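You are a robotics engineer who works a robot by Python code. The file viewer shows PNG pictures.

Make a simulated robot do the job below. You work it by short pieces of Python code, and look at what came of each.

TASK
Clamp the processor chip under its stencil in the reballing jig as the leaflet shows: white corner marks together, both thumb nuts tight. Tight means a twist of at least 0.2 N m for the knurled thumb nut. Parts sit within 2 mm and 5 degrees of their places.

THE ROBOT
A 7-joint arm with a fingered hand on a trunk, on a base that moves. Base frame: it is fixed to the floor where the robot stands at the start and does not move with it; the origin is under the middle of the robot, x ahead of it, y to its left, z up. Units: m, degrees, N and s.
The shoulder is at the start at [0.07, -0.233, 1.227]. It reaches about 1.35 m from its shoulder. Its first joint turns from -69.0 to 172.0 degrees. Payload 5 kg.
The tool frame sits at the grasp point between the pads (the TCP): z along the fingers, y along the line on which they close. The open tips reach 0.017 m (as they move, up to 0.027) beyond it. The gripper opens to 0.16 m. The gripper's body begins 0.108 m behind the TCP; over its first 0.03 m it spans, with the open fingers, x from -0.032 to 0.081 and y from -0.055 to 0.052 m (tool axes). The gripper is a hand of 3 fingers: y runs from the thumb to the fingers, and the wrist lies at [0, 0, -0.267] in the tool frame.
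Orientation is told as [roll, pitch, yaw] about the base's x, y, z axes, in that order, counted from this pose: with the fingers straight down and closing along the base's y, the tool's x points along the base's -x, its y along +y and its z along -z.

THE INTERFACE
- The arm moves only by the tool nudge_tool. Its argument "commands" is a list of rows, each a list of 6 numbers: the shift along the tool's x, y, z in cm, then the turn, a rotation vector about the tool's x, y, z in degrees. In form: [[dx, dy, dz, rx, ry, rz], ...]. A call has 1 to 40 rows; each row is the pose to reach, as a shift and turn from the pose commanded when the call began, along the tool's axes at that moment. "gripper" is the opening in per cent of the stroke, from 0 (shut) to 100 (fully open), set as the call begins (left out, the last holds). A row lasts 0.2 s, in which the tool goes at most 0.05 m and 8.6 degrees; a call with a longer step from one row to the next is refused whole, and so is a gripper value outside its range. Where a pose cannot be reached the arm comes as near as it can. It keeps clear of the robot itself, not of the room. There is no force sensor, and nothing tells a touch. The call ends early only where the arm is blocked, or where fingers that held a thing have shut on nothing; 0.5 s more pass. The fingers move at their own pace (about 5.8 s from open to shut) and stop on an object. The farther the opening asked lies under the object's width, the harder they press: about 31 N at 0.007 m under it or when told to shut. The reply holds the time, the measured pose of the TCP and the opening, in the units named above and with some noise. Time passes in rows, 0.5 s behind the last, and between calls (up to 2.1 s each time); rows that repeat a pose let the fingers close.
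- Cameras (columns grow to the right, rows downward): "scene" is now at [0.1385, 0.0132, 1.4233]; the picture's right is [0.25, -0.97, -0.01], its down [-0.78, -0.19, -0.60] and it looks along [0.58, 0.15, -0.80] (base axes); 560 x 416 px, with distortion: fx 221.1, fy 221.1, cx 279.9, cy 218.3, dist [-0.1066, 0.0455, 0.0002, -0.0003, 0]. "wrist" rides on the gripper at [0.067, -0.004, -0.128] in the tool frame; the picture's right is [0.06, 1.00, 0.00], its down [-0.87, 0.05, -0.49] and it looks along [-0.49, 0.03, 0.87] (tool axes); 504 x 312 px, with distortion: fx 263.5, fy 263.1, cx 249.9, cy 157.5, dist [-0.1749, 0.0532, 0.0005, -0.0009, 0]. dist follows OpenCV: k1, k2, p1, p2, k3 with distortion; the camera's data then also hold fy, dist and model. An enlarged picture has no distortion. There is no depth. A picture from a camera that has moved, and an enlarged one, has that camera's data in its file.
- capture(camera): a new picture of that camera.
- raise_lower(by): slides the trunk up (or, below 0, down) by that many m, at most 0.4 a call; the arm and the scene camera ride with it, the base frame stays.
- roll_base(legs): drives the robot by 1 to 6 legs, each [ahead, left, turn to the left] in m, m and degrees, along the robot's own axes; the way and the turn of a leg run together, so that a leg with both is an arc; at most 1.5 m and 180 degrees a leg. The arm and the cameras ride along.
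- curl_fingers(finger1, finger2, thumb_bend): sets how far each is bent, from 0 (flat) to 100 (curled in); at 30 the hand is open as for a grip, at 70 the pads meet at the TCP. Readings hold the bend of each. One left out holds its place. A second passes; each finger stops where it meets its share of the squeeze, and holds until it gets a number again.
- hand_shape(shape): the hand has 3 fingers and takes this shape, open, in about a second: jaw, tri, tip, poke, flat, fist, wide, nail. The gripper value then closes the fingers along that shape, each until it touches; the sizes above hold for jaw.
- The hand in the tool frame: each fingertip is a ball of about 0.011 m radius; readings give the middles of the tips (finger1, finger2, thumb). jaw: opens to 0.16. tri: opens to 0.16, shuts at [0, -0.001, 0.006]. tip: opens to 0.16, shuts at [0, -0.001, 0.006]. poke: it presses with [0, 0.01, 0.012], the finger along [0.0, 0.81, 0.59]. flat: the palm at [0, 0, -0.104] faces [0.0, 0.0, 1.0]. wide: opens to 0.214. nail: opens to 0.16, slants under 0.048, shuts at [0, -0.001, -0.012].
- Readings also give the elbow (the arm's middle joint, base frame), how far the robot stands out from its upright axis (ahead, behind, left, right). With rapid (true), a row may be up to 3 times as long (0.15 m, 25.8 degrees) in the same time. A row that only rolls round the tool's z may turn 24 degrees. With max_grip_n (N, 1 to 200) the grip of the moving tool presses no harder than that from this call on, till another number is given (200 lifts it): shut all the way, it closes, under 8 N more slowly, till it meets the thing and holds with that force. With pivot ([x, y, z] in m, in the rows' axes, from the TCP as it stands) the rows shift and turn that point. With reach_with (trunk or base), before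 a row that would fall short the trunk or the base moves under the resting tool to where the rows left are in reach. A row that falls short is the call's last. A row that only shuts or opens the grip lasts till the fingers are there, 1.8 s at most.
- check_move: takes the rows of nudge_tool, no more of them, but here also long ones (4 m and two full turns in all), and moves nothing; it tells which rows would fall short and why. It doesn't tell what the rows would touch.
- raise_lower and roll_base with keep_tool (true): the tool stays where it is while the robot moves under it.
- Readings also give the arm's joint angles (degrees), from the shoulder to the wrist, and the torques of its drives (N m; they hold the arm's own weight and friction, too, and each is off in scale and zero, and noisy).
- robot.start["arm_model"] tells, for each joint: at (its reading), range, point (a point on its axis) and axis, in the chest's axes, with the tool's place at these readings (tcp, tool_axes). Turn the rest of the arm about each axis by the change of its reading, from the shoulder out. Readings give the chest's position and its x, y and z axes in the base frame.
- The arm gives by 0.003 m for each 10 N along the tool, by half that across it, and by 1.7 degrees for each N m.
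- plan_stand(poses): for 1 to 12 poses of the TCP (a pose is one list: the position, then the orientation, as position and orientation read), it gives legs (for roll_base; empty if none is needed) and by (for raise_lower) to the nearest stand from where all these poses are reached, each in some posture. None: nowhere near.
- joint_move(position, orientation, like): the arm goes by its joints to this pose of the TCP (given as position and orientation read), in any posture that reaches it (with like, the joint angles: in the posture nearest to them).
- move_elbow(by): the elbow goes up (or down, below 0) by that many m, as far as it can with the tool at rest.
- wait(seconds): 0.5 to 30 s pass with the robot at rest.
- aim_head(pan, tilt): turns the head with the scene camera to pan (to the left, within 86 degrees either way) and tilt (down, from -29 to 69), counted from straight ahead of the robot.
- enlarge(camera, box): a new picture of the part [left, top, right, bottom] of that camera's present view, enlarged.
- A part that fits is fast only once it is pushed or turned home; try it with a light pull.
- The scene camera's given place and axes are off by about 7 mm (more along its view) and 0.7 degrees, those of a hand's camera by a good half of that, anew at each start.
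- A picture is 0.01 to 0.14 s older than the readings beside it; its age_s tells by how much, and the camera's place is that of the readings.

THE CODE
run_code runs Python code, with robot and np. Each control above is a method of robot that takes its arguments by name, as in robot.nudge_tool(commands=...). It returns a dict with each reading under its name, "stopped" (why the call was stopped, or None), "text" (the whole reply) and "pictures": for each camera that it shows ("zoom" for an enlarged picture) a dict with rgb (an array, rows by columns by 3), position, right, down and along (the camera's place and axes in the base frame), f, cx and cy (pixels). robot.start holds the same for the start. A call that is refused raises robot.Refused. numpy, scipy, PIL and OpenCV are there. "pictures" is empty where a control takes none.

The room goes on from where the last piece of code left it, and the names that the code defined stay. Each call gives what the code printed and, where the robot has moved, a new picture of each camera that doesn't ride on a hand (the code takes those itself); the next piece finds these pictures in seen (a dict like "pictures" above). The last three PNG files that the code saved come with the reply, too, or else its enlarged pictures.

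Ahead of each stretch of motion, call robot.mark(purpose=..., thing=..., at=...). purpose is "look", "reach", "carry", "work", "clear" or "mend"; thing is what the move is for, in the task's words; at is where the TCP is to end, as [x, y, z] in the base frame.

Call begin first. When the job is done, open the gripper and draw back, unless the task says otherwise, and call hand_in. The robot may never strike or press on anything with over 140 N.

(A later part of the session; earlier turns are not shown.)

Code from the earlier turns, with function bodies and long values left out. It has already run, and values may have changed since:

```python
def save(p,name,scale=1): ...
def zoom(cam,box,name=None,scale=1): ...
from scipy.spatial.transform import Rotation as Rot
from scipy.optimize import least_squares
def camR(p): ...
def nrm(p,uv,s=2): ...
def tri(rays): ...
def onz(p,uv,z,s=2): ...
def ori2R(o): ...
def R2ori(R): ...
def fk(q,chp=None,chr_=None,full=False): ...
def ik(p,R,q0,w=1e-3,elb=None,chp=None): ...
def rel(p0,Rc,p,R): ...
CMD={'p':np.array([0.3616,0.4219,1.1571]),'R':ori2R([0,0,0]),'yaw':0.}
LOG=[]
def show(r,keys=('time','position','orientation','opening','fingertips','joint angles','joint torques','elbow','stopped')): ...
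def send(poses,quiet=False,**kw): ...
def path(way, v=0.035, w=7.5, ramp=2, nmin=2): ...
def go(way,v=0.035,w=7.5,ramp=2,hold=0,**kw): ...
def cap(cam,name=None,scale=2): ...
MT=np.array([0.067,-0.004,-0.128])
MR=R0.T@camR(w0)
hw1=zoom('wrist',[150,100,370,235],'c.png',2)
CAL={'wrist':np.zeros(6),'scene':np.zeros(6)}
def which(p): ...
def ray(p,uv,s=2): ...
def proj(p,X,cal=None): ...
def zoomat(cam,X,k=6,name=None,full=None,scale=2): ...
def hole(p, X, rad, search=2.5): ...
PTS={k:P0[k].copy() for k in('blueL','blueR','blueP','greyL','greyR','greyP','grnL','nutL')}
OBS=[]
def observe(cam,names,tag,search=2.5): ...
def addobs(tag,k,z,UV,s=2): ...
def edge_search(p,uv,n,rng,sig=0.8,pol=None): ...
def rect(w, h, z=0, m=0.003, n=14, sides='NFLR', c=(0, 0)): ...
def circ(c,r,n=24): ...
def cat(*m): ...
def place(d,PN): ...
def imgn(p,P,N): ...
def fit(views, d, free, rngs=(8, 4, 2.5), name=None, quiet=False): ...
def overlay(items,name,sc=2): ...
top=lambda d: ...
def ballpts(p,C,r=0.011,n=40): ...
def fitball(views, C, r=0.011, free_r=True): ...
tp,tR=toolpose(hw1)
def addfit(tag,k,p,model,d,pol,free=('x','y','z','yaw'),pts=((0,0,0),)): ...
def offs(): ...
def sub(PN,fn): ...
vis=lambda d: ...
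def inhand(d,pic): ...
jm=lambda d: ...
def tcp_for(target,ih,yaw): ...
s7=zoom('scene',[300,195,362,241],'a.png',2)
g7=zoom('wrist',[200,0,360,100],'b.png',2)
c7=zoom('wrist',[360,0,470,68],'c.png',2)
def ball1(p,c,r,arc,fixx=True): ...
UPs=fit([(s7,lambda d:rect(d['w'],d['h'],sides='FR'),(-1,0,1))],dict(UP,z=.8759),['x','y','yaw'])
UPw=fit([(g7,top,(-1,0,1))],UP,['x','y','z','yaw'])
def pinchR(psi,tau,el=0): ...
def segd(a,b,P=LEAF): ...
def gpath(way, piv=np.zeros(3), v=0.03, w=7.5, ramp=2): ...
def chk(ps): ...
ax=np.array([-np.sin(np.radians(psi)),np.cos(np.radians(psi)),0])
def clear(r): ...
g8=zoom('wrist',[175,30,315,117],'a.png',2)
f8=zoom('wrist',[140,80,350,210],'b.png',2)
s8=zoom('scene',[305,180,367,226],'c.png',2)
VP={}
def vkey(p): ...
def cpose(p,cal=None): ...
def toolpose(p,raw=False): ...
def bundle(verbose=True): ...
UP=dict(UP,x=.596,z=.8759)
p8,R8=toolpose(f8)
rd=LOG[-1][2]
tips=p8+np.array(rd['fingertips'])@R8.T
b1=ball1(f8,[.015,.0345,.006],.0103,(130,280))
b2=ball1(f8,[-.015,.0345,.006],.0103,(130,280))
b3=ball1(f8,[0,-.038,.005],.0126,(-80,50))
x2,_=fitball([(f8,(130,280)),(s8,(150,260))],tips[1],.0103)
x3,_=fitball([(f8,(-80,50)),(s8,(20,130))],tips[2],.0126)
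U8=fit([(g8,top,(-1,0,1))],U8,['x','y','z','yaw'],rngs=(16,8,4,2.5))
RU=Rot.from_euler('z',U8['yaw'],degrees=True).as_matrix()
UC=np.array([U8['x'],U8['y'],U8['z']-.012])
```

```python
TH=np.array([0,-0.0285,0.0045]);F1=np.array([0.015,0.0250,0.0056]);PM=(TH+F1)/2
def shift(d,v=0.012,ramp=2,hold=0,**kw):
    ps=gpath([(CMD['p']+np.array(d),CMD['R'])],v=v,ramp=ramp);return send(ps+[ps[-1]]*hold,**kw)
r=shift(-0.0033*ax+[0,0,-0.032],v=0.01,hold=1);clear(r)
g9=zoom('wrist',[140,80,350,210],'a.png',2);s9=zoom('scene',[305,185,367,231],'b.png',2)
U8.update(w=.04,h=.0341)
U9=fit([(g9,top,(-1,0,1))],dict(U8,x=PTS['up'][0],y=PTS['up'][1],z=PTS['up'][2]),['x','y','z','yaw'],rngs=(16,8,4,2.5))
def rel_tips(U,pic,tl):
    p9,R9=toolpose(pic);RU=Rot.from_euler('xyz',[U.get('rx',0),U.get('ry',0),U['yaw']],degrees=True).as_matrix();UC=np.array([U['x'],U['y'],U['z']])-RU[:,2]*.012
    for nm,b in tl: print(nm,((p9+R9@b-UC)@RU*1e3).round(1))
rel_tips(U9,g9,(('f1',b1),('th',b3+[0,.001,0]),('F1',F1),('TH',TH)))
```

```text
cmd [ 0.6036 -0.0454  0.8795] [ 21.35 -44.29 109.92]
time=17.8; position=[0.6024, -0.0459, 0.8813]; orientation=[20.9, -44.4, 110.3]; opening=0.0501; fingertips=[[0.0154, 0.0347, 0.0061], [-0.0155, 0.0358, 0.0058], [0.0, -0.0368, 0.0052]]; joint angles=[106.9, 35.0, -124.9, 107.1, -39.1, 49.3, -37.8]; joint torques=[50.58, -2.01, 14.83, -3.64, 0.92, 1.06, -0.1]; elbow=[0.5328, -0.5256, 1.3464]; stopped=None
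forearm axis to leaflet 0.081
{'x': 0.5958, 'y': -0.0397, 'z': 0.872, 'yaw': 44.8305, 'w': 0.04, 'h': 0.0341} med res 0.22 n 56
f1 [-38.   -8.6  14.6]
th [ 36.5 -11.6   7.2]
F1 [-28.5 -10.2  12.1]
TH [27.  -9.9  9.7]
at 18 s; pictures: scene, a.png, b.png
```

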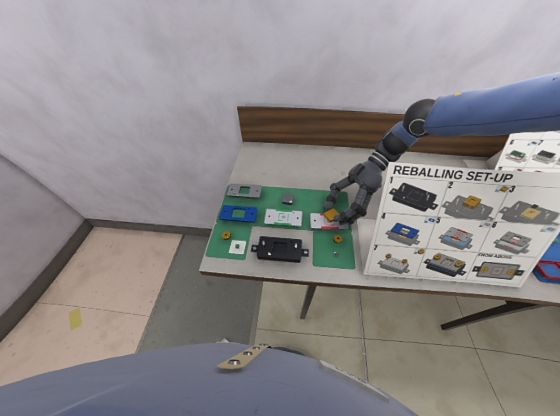

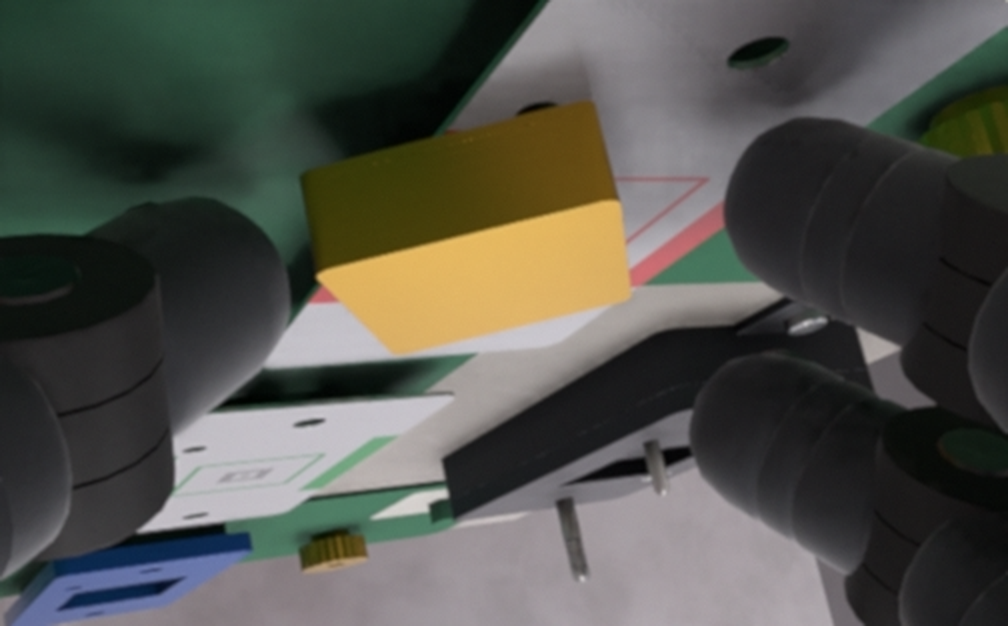

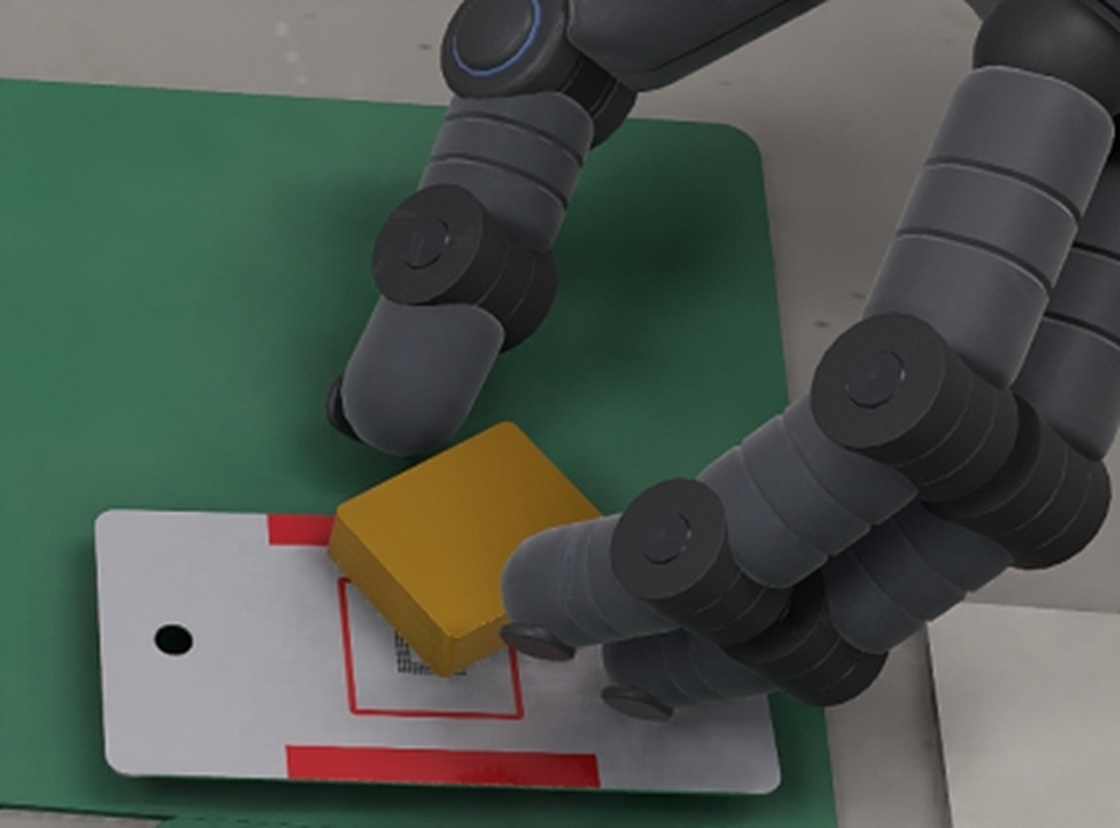

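```python
r=shift([0.0002,0.0002,-0.0017],v=0.01,hold=7,gripper=0,max_grip_n=7)
g10=zoom('wrist',[140,80,350,210],'a.png',2);s10=zoom('scene',[305,185,367,231],'b.png',2)
U10=fit([(g10,top,(-1,0,1))],dict(U9,rx=0,ry=0),['x','y','z','yaw','rx','ry'],rngs=(16,8,4,2.5))
rel_tips(U10,g10,zip(('f1','f2','th'),np.array(r['fingertips'])))
```

```text
cmd [ 0.6038 -0.0452  0.8778] [ 21.35 -44.29 109.92]
time=19.9; position=[0.6027, -0.0463, 0.8805]; orientation=[21.3, -44.1, 110.1]; opening=0.0199; fingertips=[[0.0147, 0.031, 0.0065], [-0.0151, 0.0097, 0.0061], [0.0001, -0.0229, 0.0045]]; joint angles=[106.9, 34.8, -124.9, 106.8, -39.3, 49.5, -37.8]; joint torques=[47.49, -2.24, 13.23, -4.38, 0.68, 0.09, -0.3]; elbow=[0.5379, -0.5304, 1.3465]; stopped=None
{'x': 0.5917, 'y': -0.042, 'z': 0.8728, 'yaw': 39.9863, 'w': 0.04, 'h': 0.0341, 'rx': 0.0846, 'ry': 0.106} med res 0.19 n 48
f1 [-26.5 -12.7  12.8]
f2 [ 1.3  5.3 28.4]
th [29.2 -8.8 10.5]
at 20 s; pictures: scene, a.png, b.png
```

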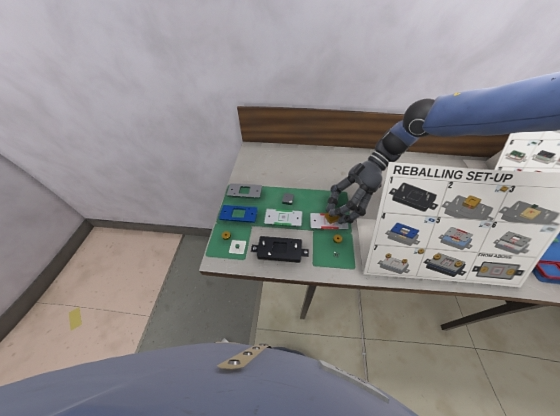

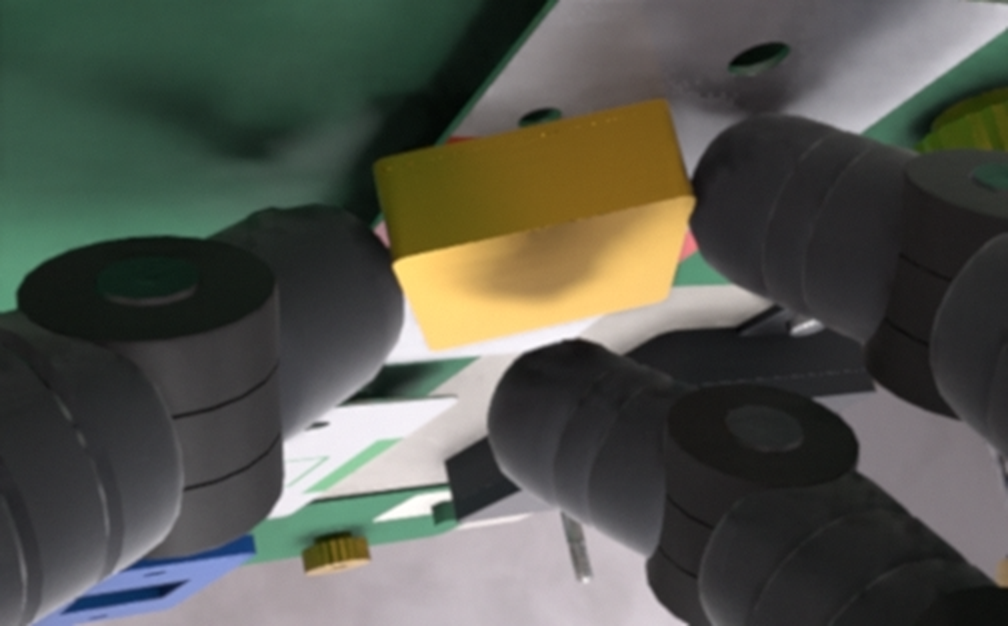

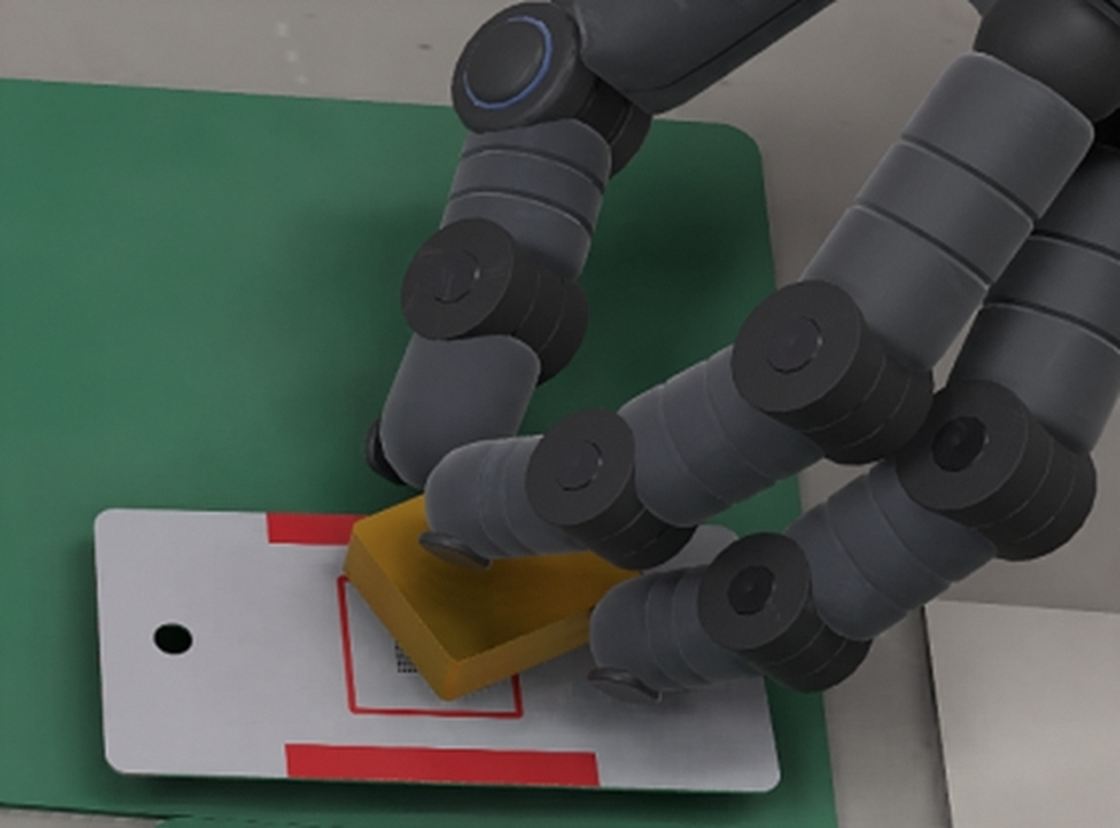

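```python
ft=np.array(r['fingertips']);F1=ft[0];TH=ft[2];PM=(F1+TH)/2
psi=U10['yaw'];nw_=np.array([np.cos(np.radians(psi)),np.sin(np.radians(psi)),0]);ax=np.cross([0,0,1],nw_)
RgA=CMD['R'].copy();PA=CMD['p']+RgA@PM
def turn(a,dyaw=0): return Rot.from_euler('z',dyaw,degrees=True).as_matrix()@Rot.from_rotvec(-nw_*np.radians(a)).as_matrix()@RgA
print(turn(48)[:,2])
ps=gpath([(PA+[0,0,0.008]+0.002*ax,turn(10))],PM,v=.004,w=5,ramp=1)
r=send(ps)
g11=zoom('wrist',[140,80,350,210],'a.png',2);s11=zoom('scene',[305,185,367,231],'b.png',2)
def carry(U,pic0,pic1):
    a,A_=toolpose(pic0);b,B_=toolpose(pic1);Q=B_@A_.T;X=b+Q@(np.array([U['x'],U['y'],U['z']])-a)
    e=Rot.from_matrix(Q@Rot.from_euler('xyz',[U.get('rx',0),U.get('ry',0),U['yaw']],degrees=True).as_matrix()).as_euler('xyz',degrees=True)
    return dict(U,x=X[0],y=X[1],z=X[2],rx=e[0],ry=e[1],yaw=e[2])
U11=fit([(g11,top,(-1,0,1))],carry(U10,g10,g11),['x','y','z','yaw','rx','ry'],rngs=(16,8,4,2.5))
rel_tips(U11,g11,zip(('f1','f2','th'),np.array(r['fingertips'])))
```

```text
[-0.0891 -0.0787 -0.9929]
cmd [ 0.6016 -0.0426  0.8856] [ 17.19 -34.82 112.58]
time=21.3; position=[0.6014, -0.0427, 0.8869]; orientation=[17.1, -34.9, 112.5]; opening=0.0187; fingertips=[[0.0146, 0.0304, 0.0064], [-0.0152, 0.0082, 0.005], [0.0003, -0.0208, 0.0052]]; joint angles=[110.9, 32.7, -125.1, 110.7, -42.8, 42.0, -34.5]; joint torques=[48.67, -3.16, 13.98, -5.24, 0.69, 1.12, -0.09]; elbow=[0.5344, -0.5108, 1.3825]; stopped=None
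{'x': 0.5853, 'y': -0.0376, 'z': 0.875, 'yaw': 38.3863, 'w': 0.04, 'h': 0.0341, 'rx': -12.2344, 'ry': 5.2457} med res 0.73 n 42
f1 [-25.5 -18.9  10.7]
f2 [ 1.5 -2.3 30. ]
th [ 27.4 -14.   13.4]
at 21 s; pictures: scene, a.png, b.png
```

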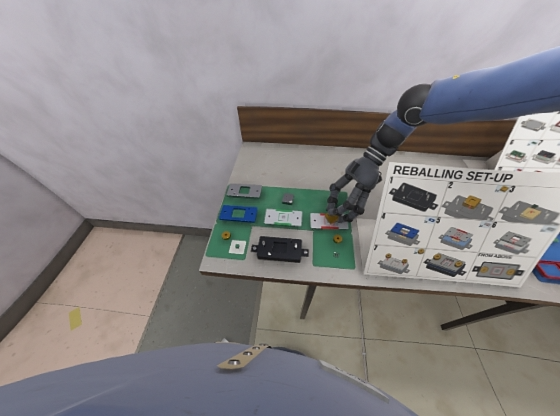

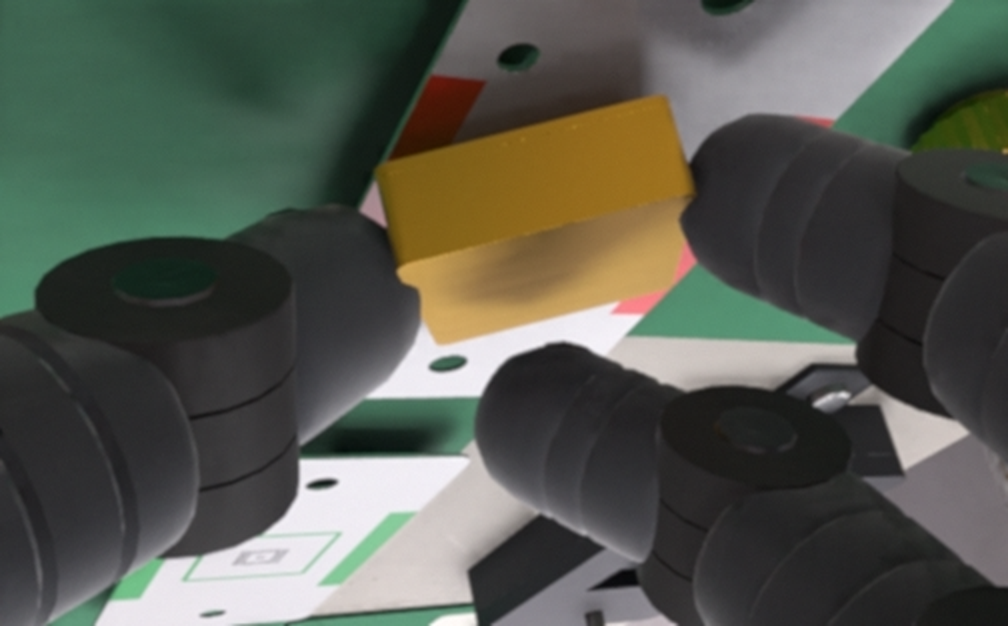

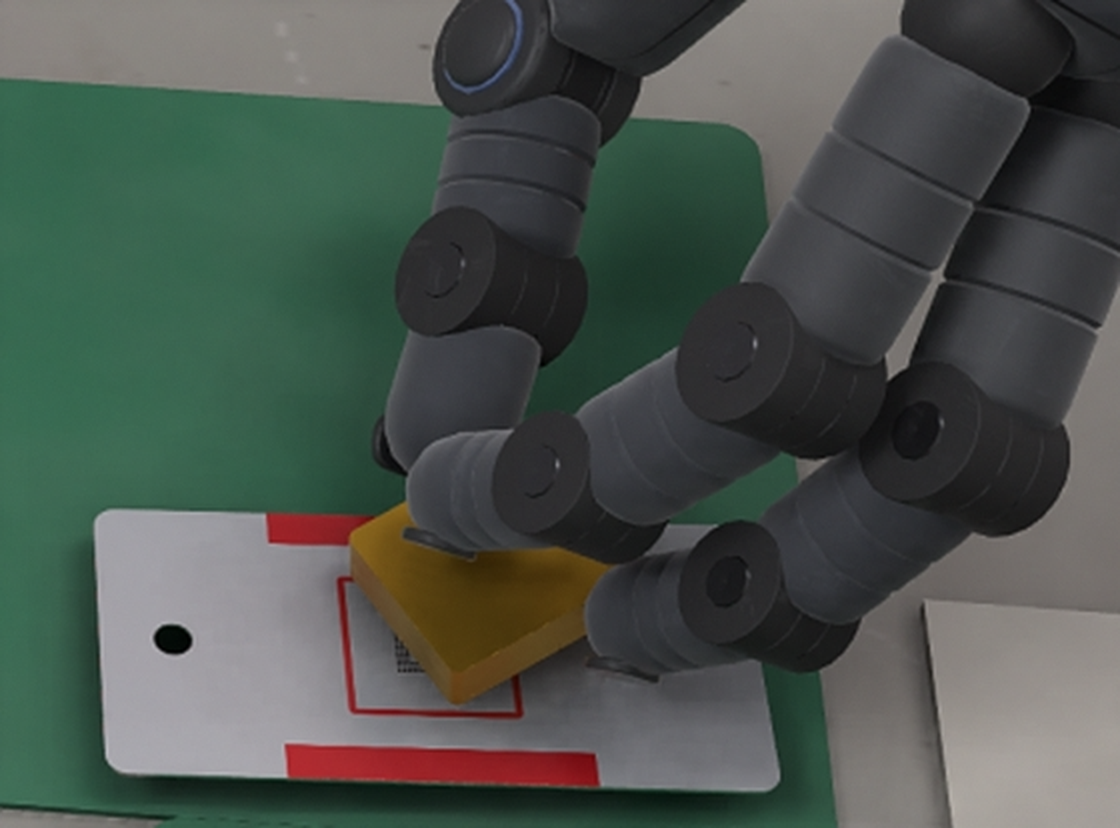

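```python
ST=np.array([0.672,-0.030,0.888])
robot.mark(purpose='mend',thing='gold chip insert, lying upside down',at=[float(x) for x in ST])
ps=gpath([([PA[0]+.015,PA[1]+.006,0.8965],turn(42,-8)),([0.645,-0.036,0.897],turn(70,-21)),(ST,turn(87,-30))],PM,v=.012,w=6.5,ramp=2);chk(ps)
r=send(ps)
g12=zoom('wrist',[140,80,350,210],'a.png',2);s12=zoomat('scene',ST,8,'b.png')
```

```text
every row is in reach
fingertips at the last pose, as now bent (base frame): [[0.646, -0.036, 0.892], [0.671, -0.014, 0.876], [0.698, -0.028, 0.887]]
cmd [ 0.6769 -0.0212  0.8878] [-4.97 39.41 81.45]
time=24.8; position=[0.6785, -0.0222, 0.8892]; orientation=[-5.0, 39.4, 81.3]; opening=0.0196; fingertips=[[0.0144, 0.0307, 0.0058], [-0.0152, 0.0082, 0.005], [0.0001, -0.0205, 0.0042]]; joint angles=[120.9, -14.3, -136.9, 98.8, -76.5, 31.0, 8.2]; joint torques=[48.9, 13.26, 5.55, -9.26, -2.88, -0.02, -0.08]; elbow=[0.5442, -0.0723, 1.4788]; stopped=None
at 25 s; pictures: scene, a.png, b.png
```

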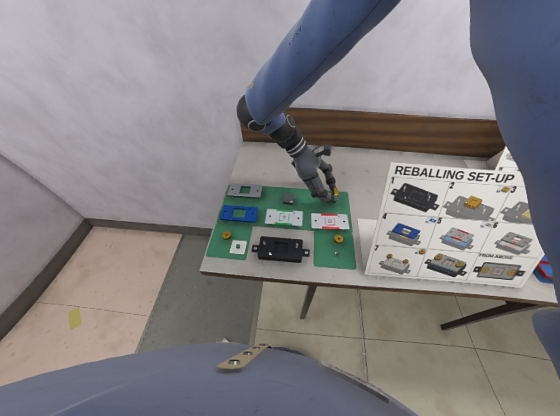

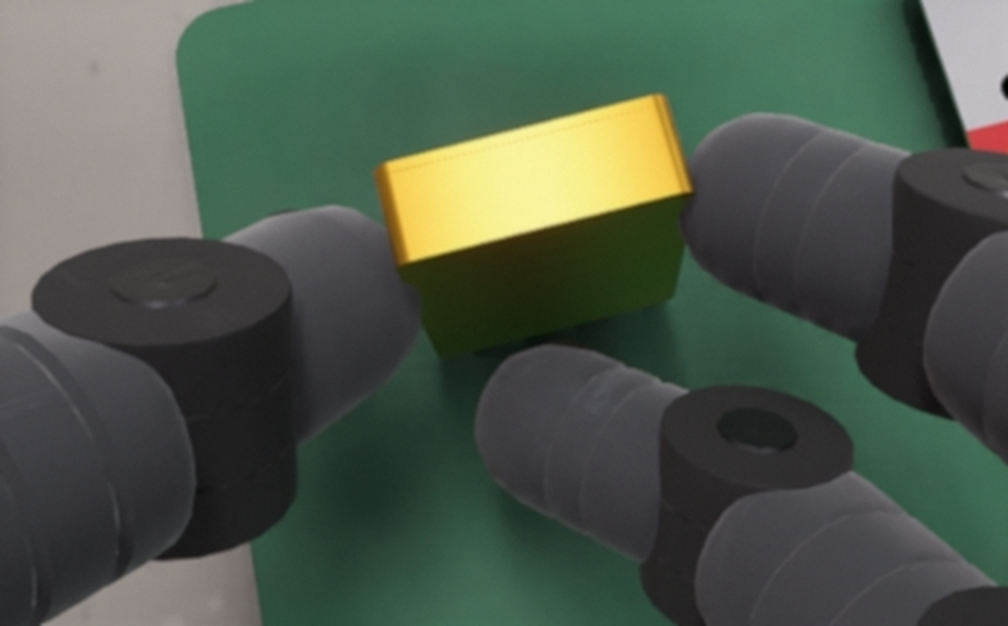

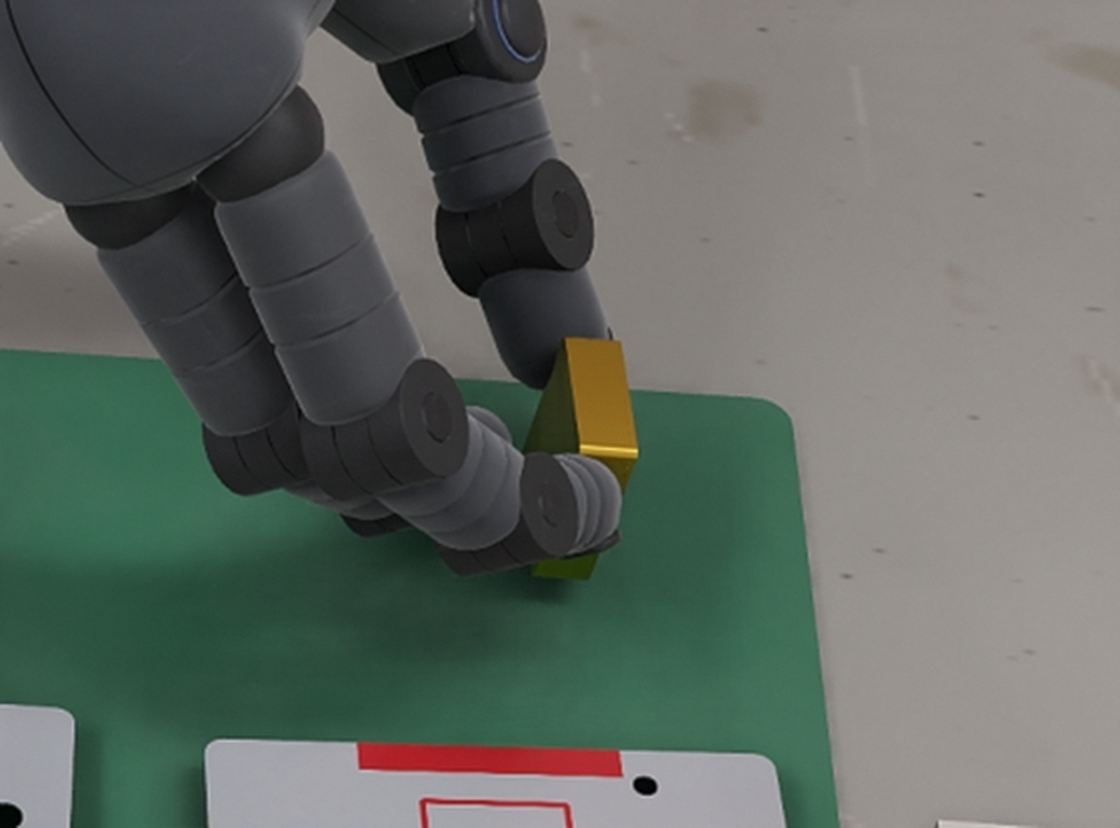

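```python
def boxfit(views,R,C):
    # views: (picture, {corner signs: pixel at 2x}); box 34 x 40 x 12 mm
    H=np.array([.017,.020,.006])
    def f(x):
        Q=Rot.from_rotvec(x[3:]).as_matrix()@R
        return np.concatenate([proj(p,x[:3]+Q@(np.array(k)*H))-((np.array(uv)+.5)/2-.5) for p,D in views for k,uv in D.items()])
    s=least_squares(f,np.r_[C,0,0,0],x_scale=[1e-3]*3+[1e-2]*3);return s.x[:3],Rot.from_rotvec(s.x[3:]).as_matrix()@R,np.abs(s.fun).max()
Q0=turn(87,-30)@RgA.T@Rot.from_euler('z',psi,degrees=True).as_matrix()
e=.96
C,Q,res=boxfit([(g12,{(1,-e,-1):(375,170),(-1,-e,-1):(667,96),(1,-e,1):(399,267),(-1,-e,1):(694,191),(1,e,1):(441,357),(-1,e,1):(674,296)}),(s12,{(e,-1,1):(566,338),(e,-1,-1):(621,341),(-1,-e,1):(581,453),(-1,-e,-1):(638,456),(-1,e,1):(532,576),(-1,e,-1):(590,579)})],Q0,ST)
print(C,res);print(Q);cs=np.array([C+Q@(np.array([a,1,b])*[.017,.02,.006]) for a in(1,-1) for b in(1,-1)]);print(cs)
p12,R12=toolpose(g12);print([((p12+R12@t-C)@Q*1e3).round(1) for t in np.array(r['fingertips'])])
```

```text
[ 0.6721 -0.0363  0.8776] 2.550651144303515
[[ 0.9793 -0.0273 -0.2008]
 [ 0.2021  0.06    0.9775]
 [-0.0147 -0.9978  0.0643]]
[[ 0.687  -0.0258  0.8578]
 [ 0.6894 -0.0376  0.857 ]
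 [ 0.6537 -0.0327  0.8583]
 [ 0.6561 -0.0444  0.8575]]
[array([-25.6, -12. ,   8. ]), array([ 4.2,  5.2, 22.3]), array([27.4, -8.6,  4.1])]
at 25 s; pictures: none, as the robot has not moved
```

```python
ps=gpath([(ST+[0,0,-0.0064],turn(90.6,-30))],PM,v=.003,w=3,ramp=1)
r=send(ps)
r=send([ps[-1]],gripper=36)
g13=zoom('wrist',[140,80,350,210],'a.png',2);s13=zoomat('scene',ST,8,'b.png')
# second pinch, with finger2: reach check only
F2=np.array([-0.015,0.029,0.006]);TH2=np.array([0,-0.0235,0.0045]);PM2=(F2+TH2)/2
nt=(F2-TH2)/np.linalg.norm(F2-TH2);zt=np.array([0,0,1.])-nt*nt[2];zt/=np.linalg.norm(zt);BT=np.array([np.cross(nt,zt),nt,zt]).T
for ps_,ta in((11.7,35),(11.7,-40),(11.7,-48),(25,-48),(0,-48)):
    R=pinchR(ps_,ta);p=np.array([.672,-.035,.884 if ta>0 else .867])-R@PM2;q,c=ik(p,R,np.array(r['joint angles']),w=.05);pts=fk(q,full=True)[2];print(ps_,ta,q.round(0),round(c,4),pts[3].round(2),pts[5].round(2),round(segd(pts[3],pts[5]),3))
```

```text
cmd [ 0.6769 -0.0212  0.8809] [-6.53 42.81 80.42]
time=26.1; position=[0.6782, -0.0209, 0.8836]; orientation=[-6.9, 42.6, 80.2]; opening=0.02; fingertips=[[0.0144, 0.0307, 0.0058], [-0.0152, 0.0082, 0.005], [0.0001, -0.0205, 0.0042]]; joint angles=[119.7, -17.0, -138.3, 97.2, -78.4, 31.4, 8.1]; joint torques=[48.26, 15.66, 4.47, -9.33, -3.06, -0.08, -0.18]; elbow=[0.5439, -0.045, 1.4645]; stopped=None
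cmd [ 0.6769 -0.0212  0.8809] [-6.53 42.81 80.42]
time=27.7; position=[0.6782, -0.0209, 0.884]; orientation=[-6.9, 42.6, 80.2]; opening=0.058; fingertips=[[0.0149, 0.0404, 0.0071], [-0.0155, 0.0383, 0.0057], [0.0001, -0.041, 0.0048]]; joint angles=[119.8, -17.0, -138.3, 97.1, -78.4, 31.4, 8.1]; joint torques=[47.45, 14.73, 4.27, -8.79, -2.68, 0.08, -0.24]; elbow=[0.5434, -0.0443, 1.4668]; stopped=None
11.7 35 [ 114.   38. -131.  113.  -28.   26.  -39.] 0.0031 [ 0.5  -0.56  1.39] [ 0.72 -0.19  1.1 ] 0.084
11.7 -40 [ 122.  -15. -140.  103.  -70.   25.  -19.] 0.0003 [ 0.54 -0.06  1.49] [0.65 0.13 1.08] 0.224
11.7 -48 [ 121.  -21. -143.  100.  -75.   27.  -20.] 0.0003 [ 0.53 -0.01  1.47] [0.64 0.16 1.05] 0.246
25 -48 [ 123.  -21. -142.  107.  -72.   17.  -22.] 0.0005 [ 0.52 -0.01  1.48] [0.6  0.15 1.05] 0.241
0 -48 [ 119.  -21. -144.   94.  -78.   35.  -18.] 0.0003 [ 0.54 -0.01  1.45] [0.68 0.16 1.05] 0.245
at 28 s; pictures: scene, a.png, b.png
```

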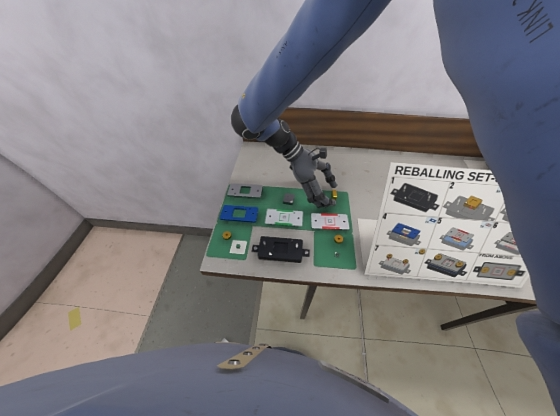

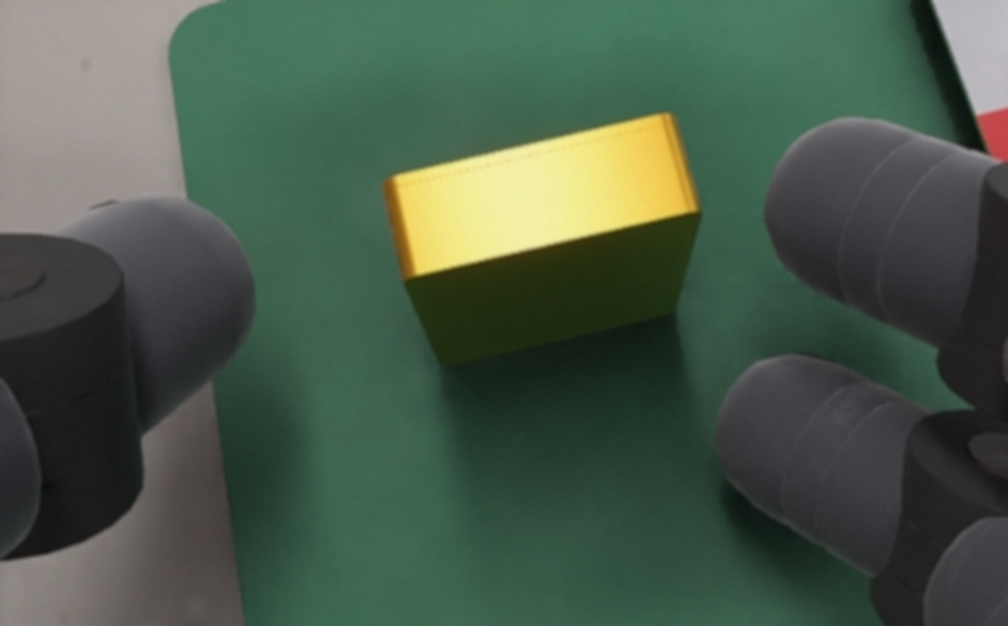

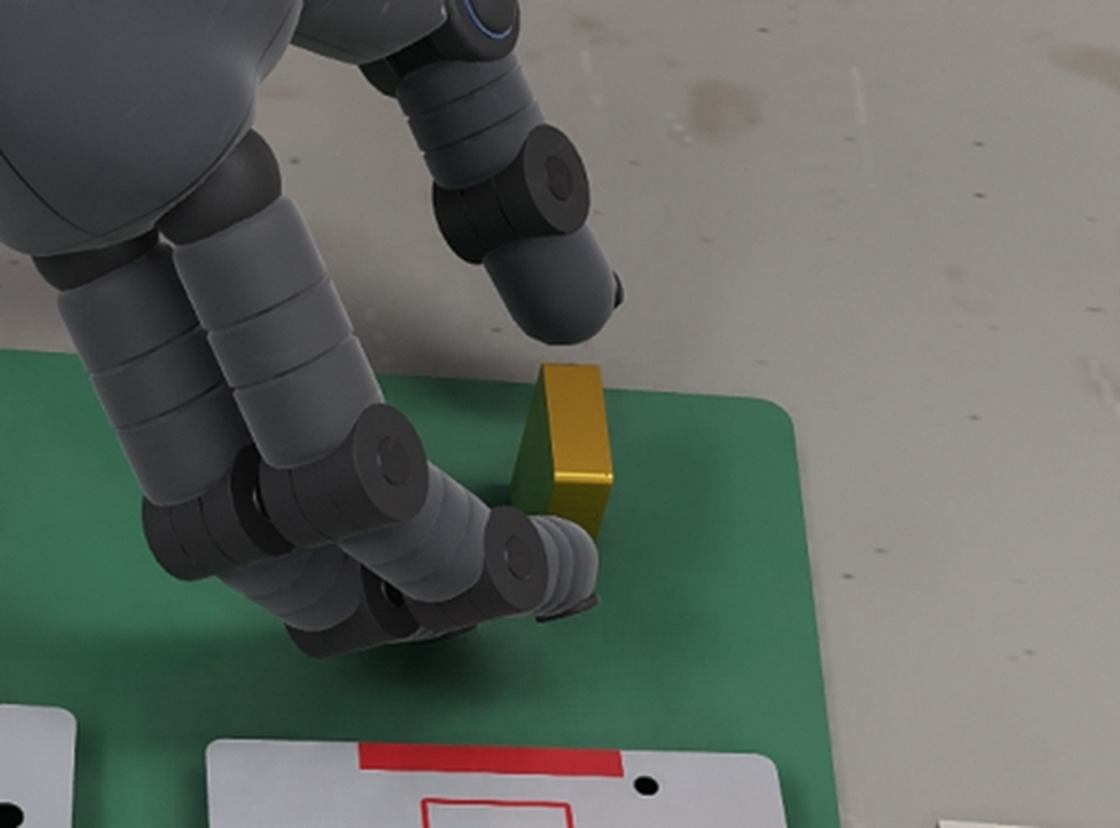

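```python
C,Q,res=boxfit([(g13,{(1,-e,-1):(383,182),(-1,-e,-1):(674,114),(1,-e,1):(406,281),(-1,-e,1):(702,211),(1,e,1):(445,365),(-1,e,1):(675,311)}),(s13,{(e,-1,1):(542,364),(e,-1,-1):(598,366),(-1,-e,1):(555,481),(-1,-e,-1):(613,482)})],Q,C)
print(C,res);print(Q)
psi2=np.degrees(np.arctan2(Q[1,0],Q[0,0]));n2=np.array([np.cos(np.radians(psi2)),np.sin(np.radians(psi2)),0]);a2=np.cross([0,0,1],n2)
PM2=np.array([-0.0075,-0.0005,0.0052]);P2=np.array([C[0],C[1],0.8512+0.0325])-0.001*a2
R2=pinchR(psi2,33);Rm=Rot.from_matrix([CMD['R'],R2]).mean().as_matrix();cur=CMD['p']+CMD['R']@PM2
ps=gpath([(P2+0.006*a2+[0,0,0.006],Rm),(P2,R2)],PM2,v=.02,w=7.5)
tl=np.array(r['fingertips'])
for p,o in ps[::2]: print([(((p+ori2R(o)@t-C)@np.array([n2,a2,[0,0,1]]).T+[0,0,C[2]-.8512])*1e3).round(0) for t in tl])
chk(ps)
r=send(ps,gripper=33);clear(r)
g14=zoom('wrist',[140,80,350,210],'a.png',2);s14=zoomat('scene',ST,8,'b.png')
```

```text
[ 0.6714 -0.0348  0.8702] 1.2799147242706113
[[ 0.983  -0.0059 -0.1833]
 [ 0.1832 -0.0045  0.9831]
 [-0.0066 -1.     -0.0033]]
[array([-36.,   6.,  33.]), array([-27.,  29.,  14.]), array([46., -2., 31.])]
[array([-39.,  -2.,  38.]), array([-32.,  24.,  24.]), array([43., -3., 36.])]
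[array([-41., -10.,  40.]), array([-36.,  19.,  32.]), array([41., -3., 40.])]
[array([-41., -17.,  38.]), array([-39.,  13.,  37.]), array([40., -3., 40.])]
[array([-39., -23.,  32.]), array([-40.,   7.,  37.]), array([41., -1., 39.])]
[array([-36., -26.,  24.]), array([-40.,   1.,  36.]), array([41.,  0., 37.])]
[array([-34., -28.,  16.]), array([-40.,  -3.,  32.]), array([41.,  2., 35.])]
every row is in reach
fingertips at the last pose, as now bent (base frame): [[0.644, -0.07, 0.867], [0.634, -0.047, 0.884], [0.711, -0.026, 0.887]]
cmd [ 0.6749 -0.0443  0.884 ] [ -8.65 -32.01 119.45]
time=31.0; position=[0.6746, -0.0467, 0.8858]; orientation=[-8.8, -31.6, 119.5]; opening=0.052; fingertips=[[0.0147, 0.0371, 0.007], [-0.0151, 0.0373, 0.0065], [0.0002, -0.0381, 0.0048]]; joint angles=[110.5, 39.9, -122.8, 114.9, -36.7, 21.2, -38.1]; joint torques=[46.84, -5.59, 15.31, -4.51, 1.59, 0.4, -0.16]; elbow=[0.5002, -0.5687, 1.3676]; stopped=None
forearm axis to leaflet 0.079
at 31 s; pictures: scene, a.png, b.png
```

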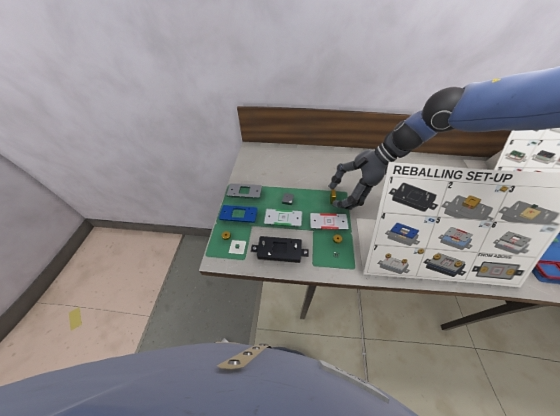

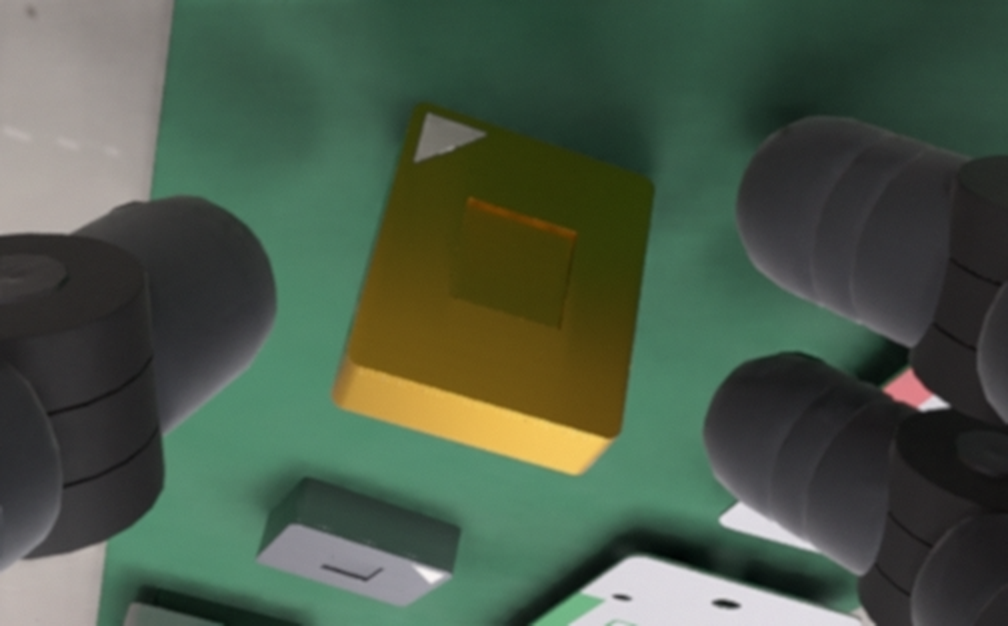

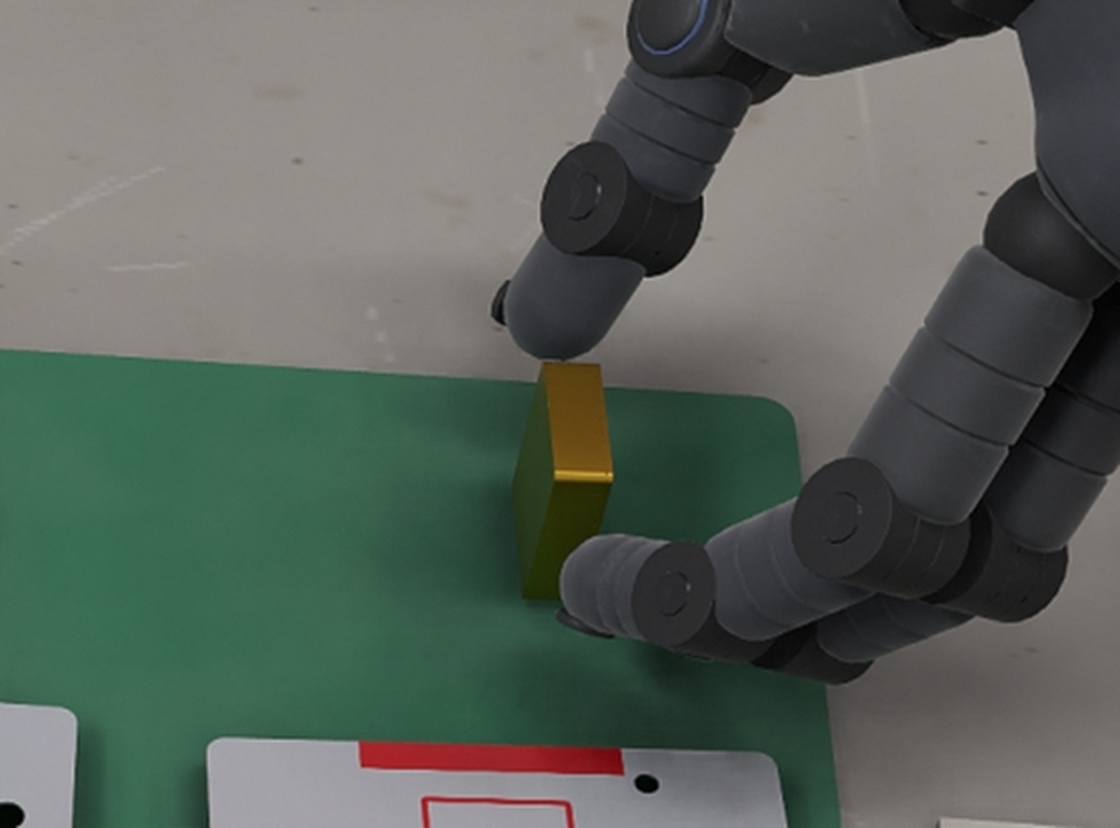

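```python
C2,Q2,res=boxfit([(g14,{(1,e,-1):(413,106),(-1,e,-1):(655,183),(1,-e,-1):(345,358),(-1,-e,-1):(620,435),(1,-e,1):(333,402),(-1,-e,1):(583,475)})],Q,C)
print(C2,res);p14,R14=toolpose(g14)
tl=np.array([[-0.015,0.0255,0.006],[0,-0.0275,0.0045]]);rl=(p14+tl@R14.T-C2)@Q2*1e3;print(rl.round(1));print(((p14+tl@R14.T-C)@Q*1e3).round(1))
if np.abs(rl[:,2]).max()<3.8:
    r=send([ps[-1]]*9,gripper=0,max_grip_n=7)
    g15=zoom('wrist',[140,80,350,210],'a.png',2);s15=zoomat('scene',ST,8,'b.png')
```

```text
[ 0.6707 -0.0334  0.8706] 1.8590766342582583
[[-26.9 -13.7  -3.5]
 [ 28.2 -13.7  -4. ]]
[[-27.4 -13.8  -2.3]
 [ 27.7 -14.5  -2.2]]
at 31 s; pictures: none, as the robot has not moved
```

```python
r=shift(0.0015*a2+[0,0,-0.0005],hold=8,gripper=0,max_grip_n=7)
g15=zoom('wrist',[140,80,350,210],'a.png',2);s15=zoomat('scene',ST,8,'b.png')
```

```text
cmd [ 0.6746 -0.0428  0.8835] [ -8.65 -32.01 119.45]
time=33.2; position=[0.6749, -0.0443, 0.8846]; orientation=[-8.8, -31.9, 119.5]; opening=0.0204; fingertips=[[0.0144, 0.0071, 0.0055], [-0.0154, 0.0263, 0.0064], [-0.0002, -0.0235, 0.005]]; joint angles=[110.3, 39.8, -122.7, 114.9, -36.6, 21.1, -37.9]; joint torques=[46.49, -4.55, 14.93, -4.17, 1.45, 0.44, -0.13]; elbow=[0.5002, -0.5703, 1.3675]; stopped=None
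at 33 s; pictures: scene, a.png, b.png
```

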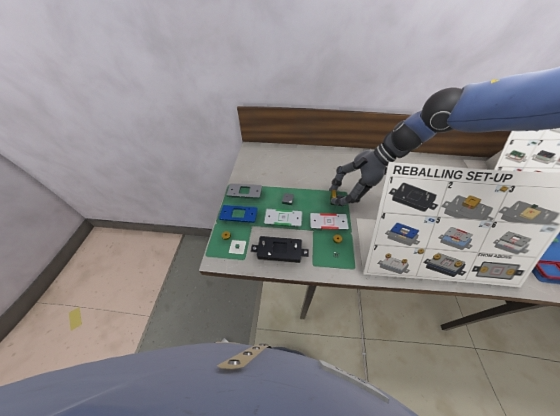

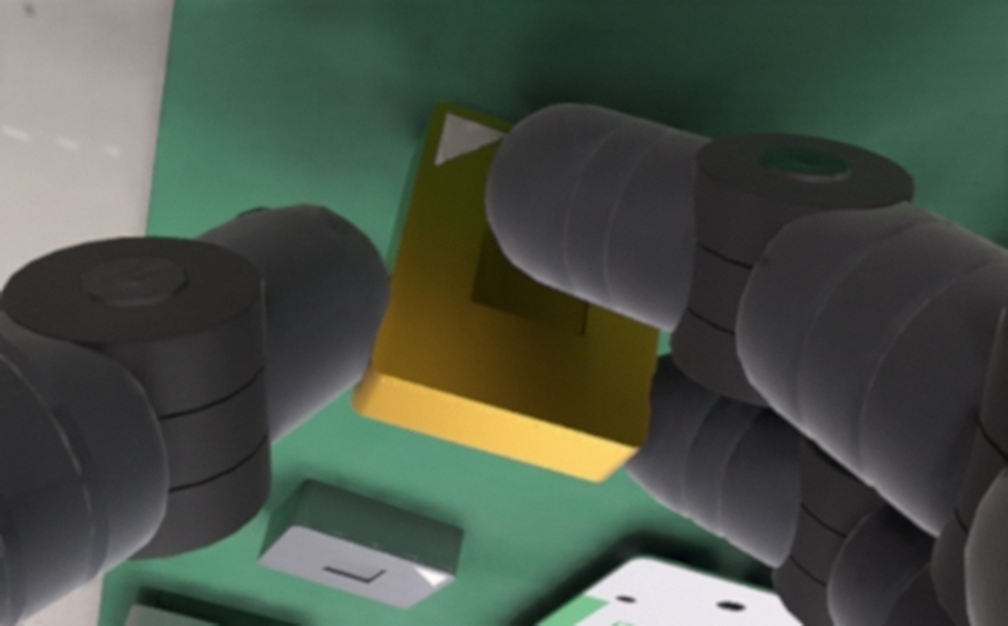

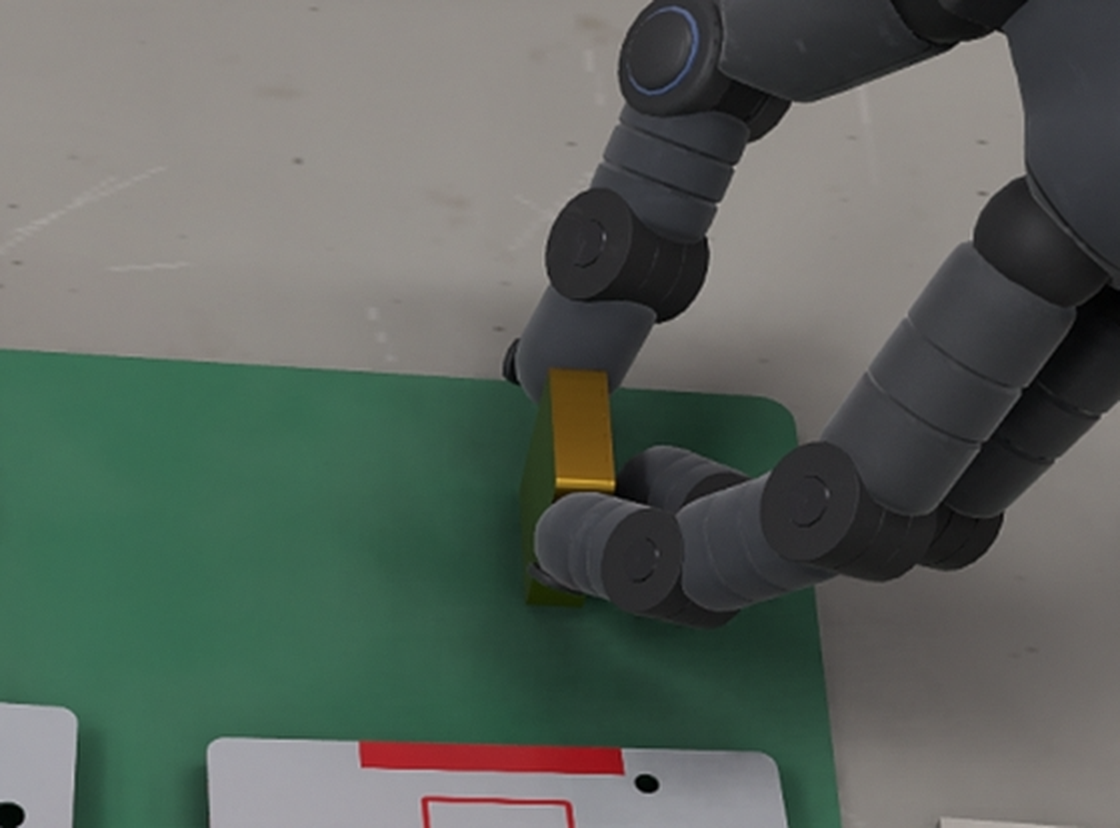

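```python
ft=np.array(r['fingertips']);PMb=(ft[1]+ft[2])/2;RB=CMD['R'].copy();PB=CMD['p']+RB@PMb
def turnb(a): return Rot.from_rotvec(-n2*np.radians(a)).as_matrix()@RB
hgt=lambda a:0.0333*np.cos(np.radians(a))+0.0075*np.sin(np.radians(a))-0.0333
way=[(PB+[0,0,hgt(a)+l],turnb(a)) for a,l in((5,.003),(20,.005),(40,.005),(60,.005),(77,.001))]
ps=gpath(way,PMb,v=.004,w=6.5);t_=robot.check_move(commands=[[float(x) for x in rel(CMD['p'],CMD['R'],p,ori2R(o))] for p,o in ps])['text'];print(t_)
if 'every row' in t_:
    r=send(ps)
    g16=zoom('wrist',[140,80,350,210],'a.png',2);s16=zoomat('scene',ST,8,'b.png')
```

```text
every row is in reach
fingertips at the last pose, as now bent (base frame): [[0.673, -0.052, 0.884], [0.644, -0.041, 0.866], [0.696, -0.031, 0.867]]
cmd [ 0.6732 -0.0352  0.8742] [ 16.27  41.49 122.07]
time=36.7; position=[0.6736, -0.0363, 0.8758]; orientation=[15.8, 41.5, 121.7]; opening=0.0191; fingertips=[[0.0154, 0.0053, 0.0044], [-0.0154, 0.0263, 0.0064], [-0.0002, -0.0235, 0.005]]; joint angles=[120.5, -16.5, -138.1, 102.4, -77.0, 24.8, -17.9]; joint torques=[46.25, 14.35, 3.92, -7.53, -2.83, 0.11, -0.12]; elbow=[0.5438, -0.0503, 1.4698]; stopped=None
at 37 s; pictures: scene, a.png, b.png
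```

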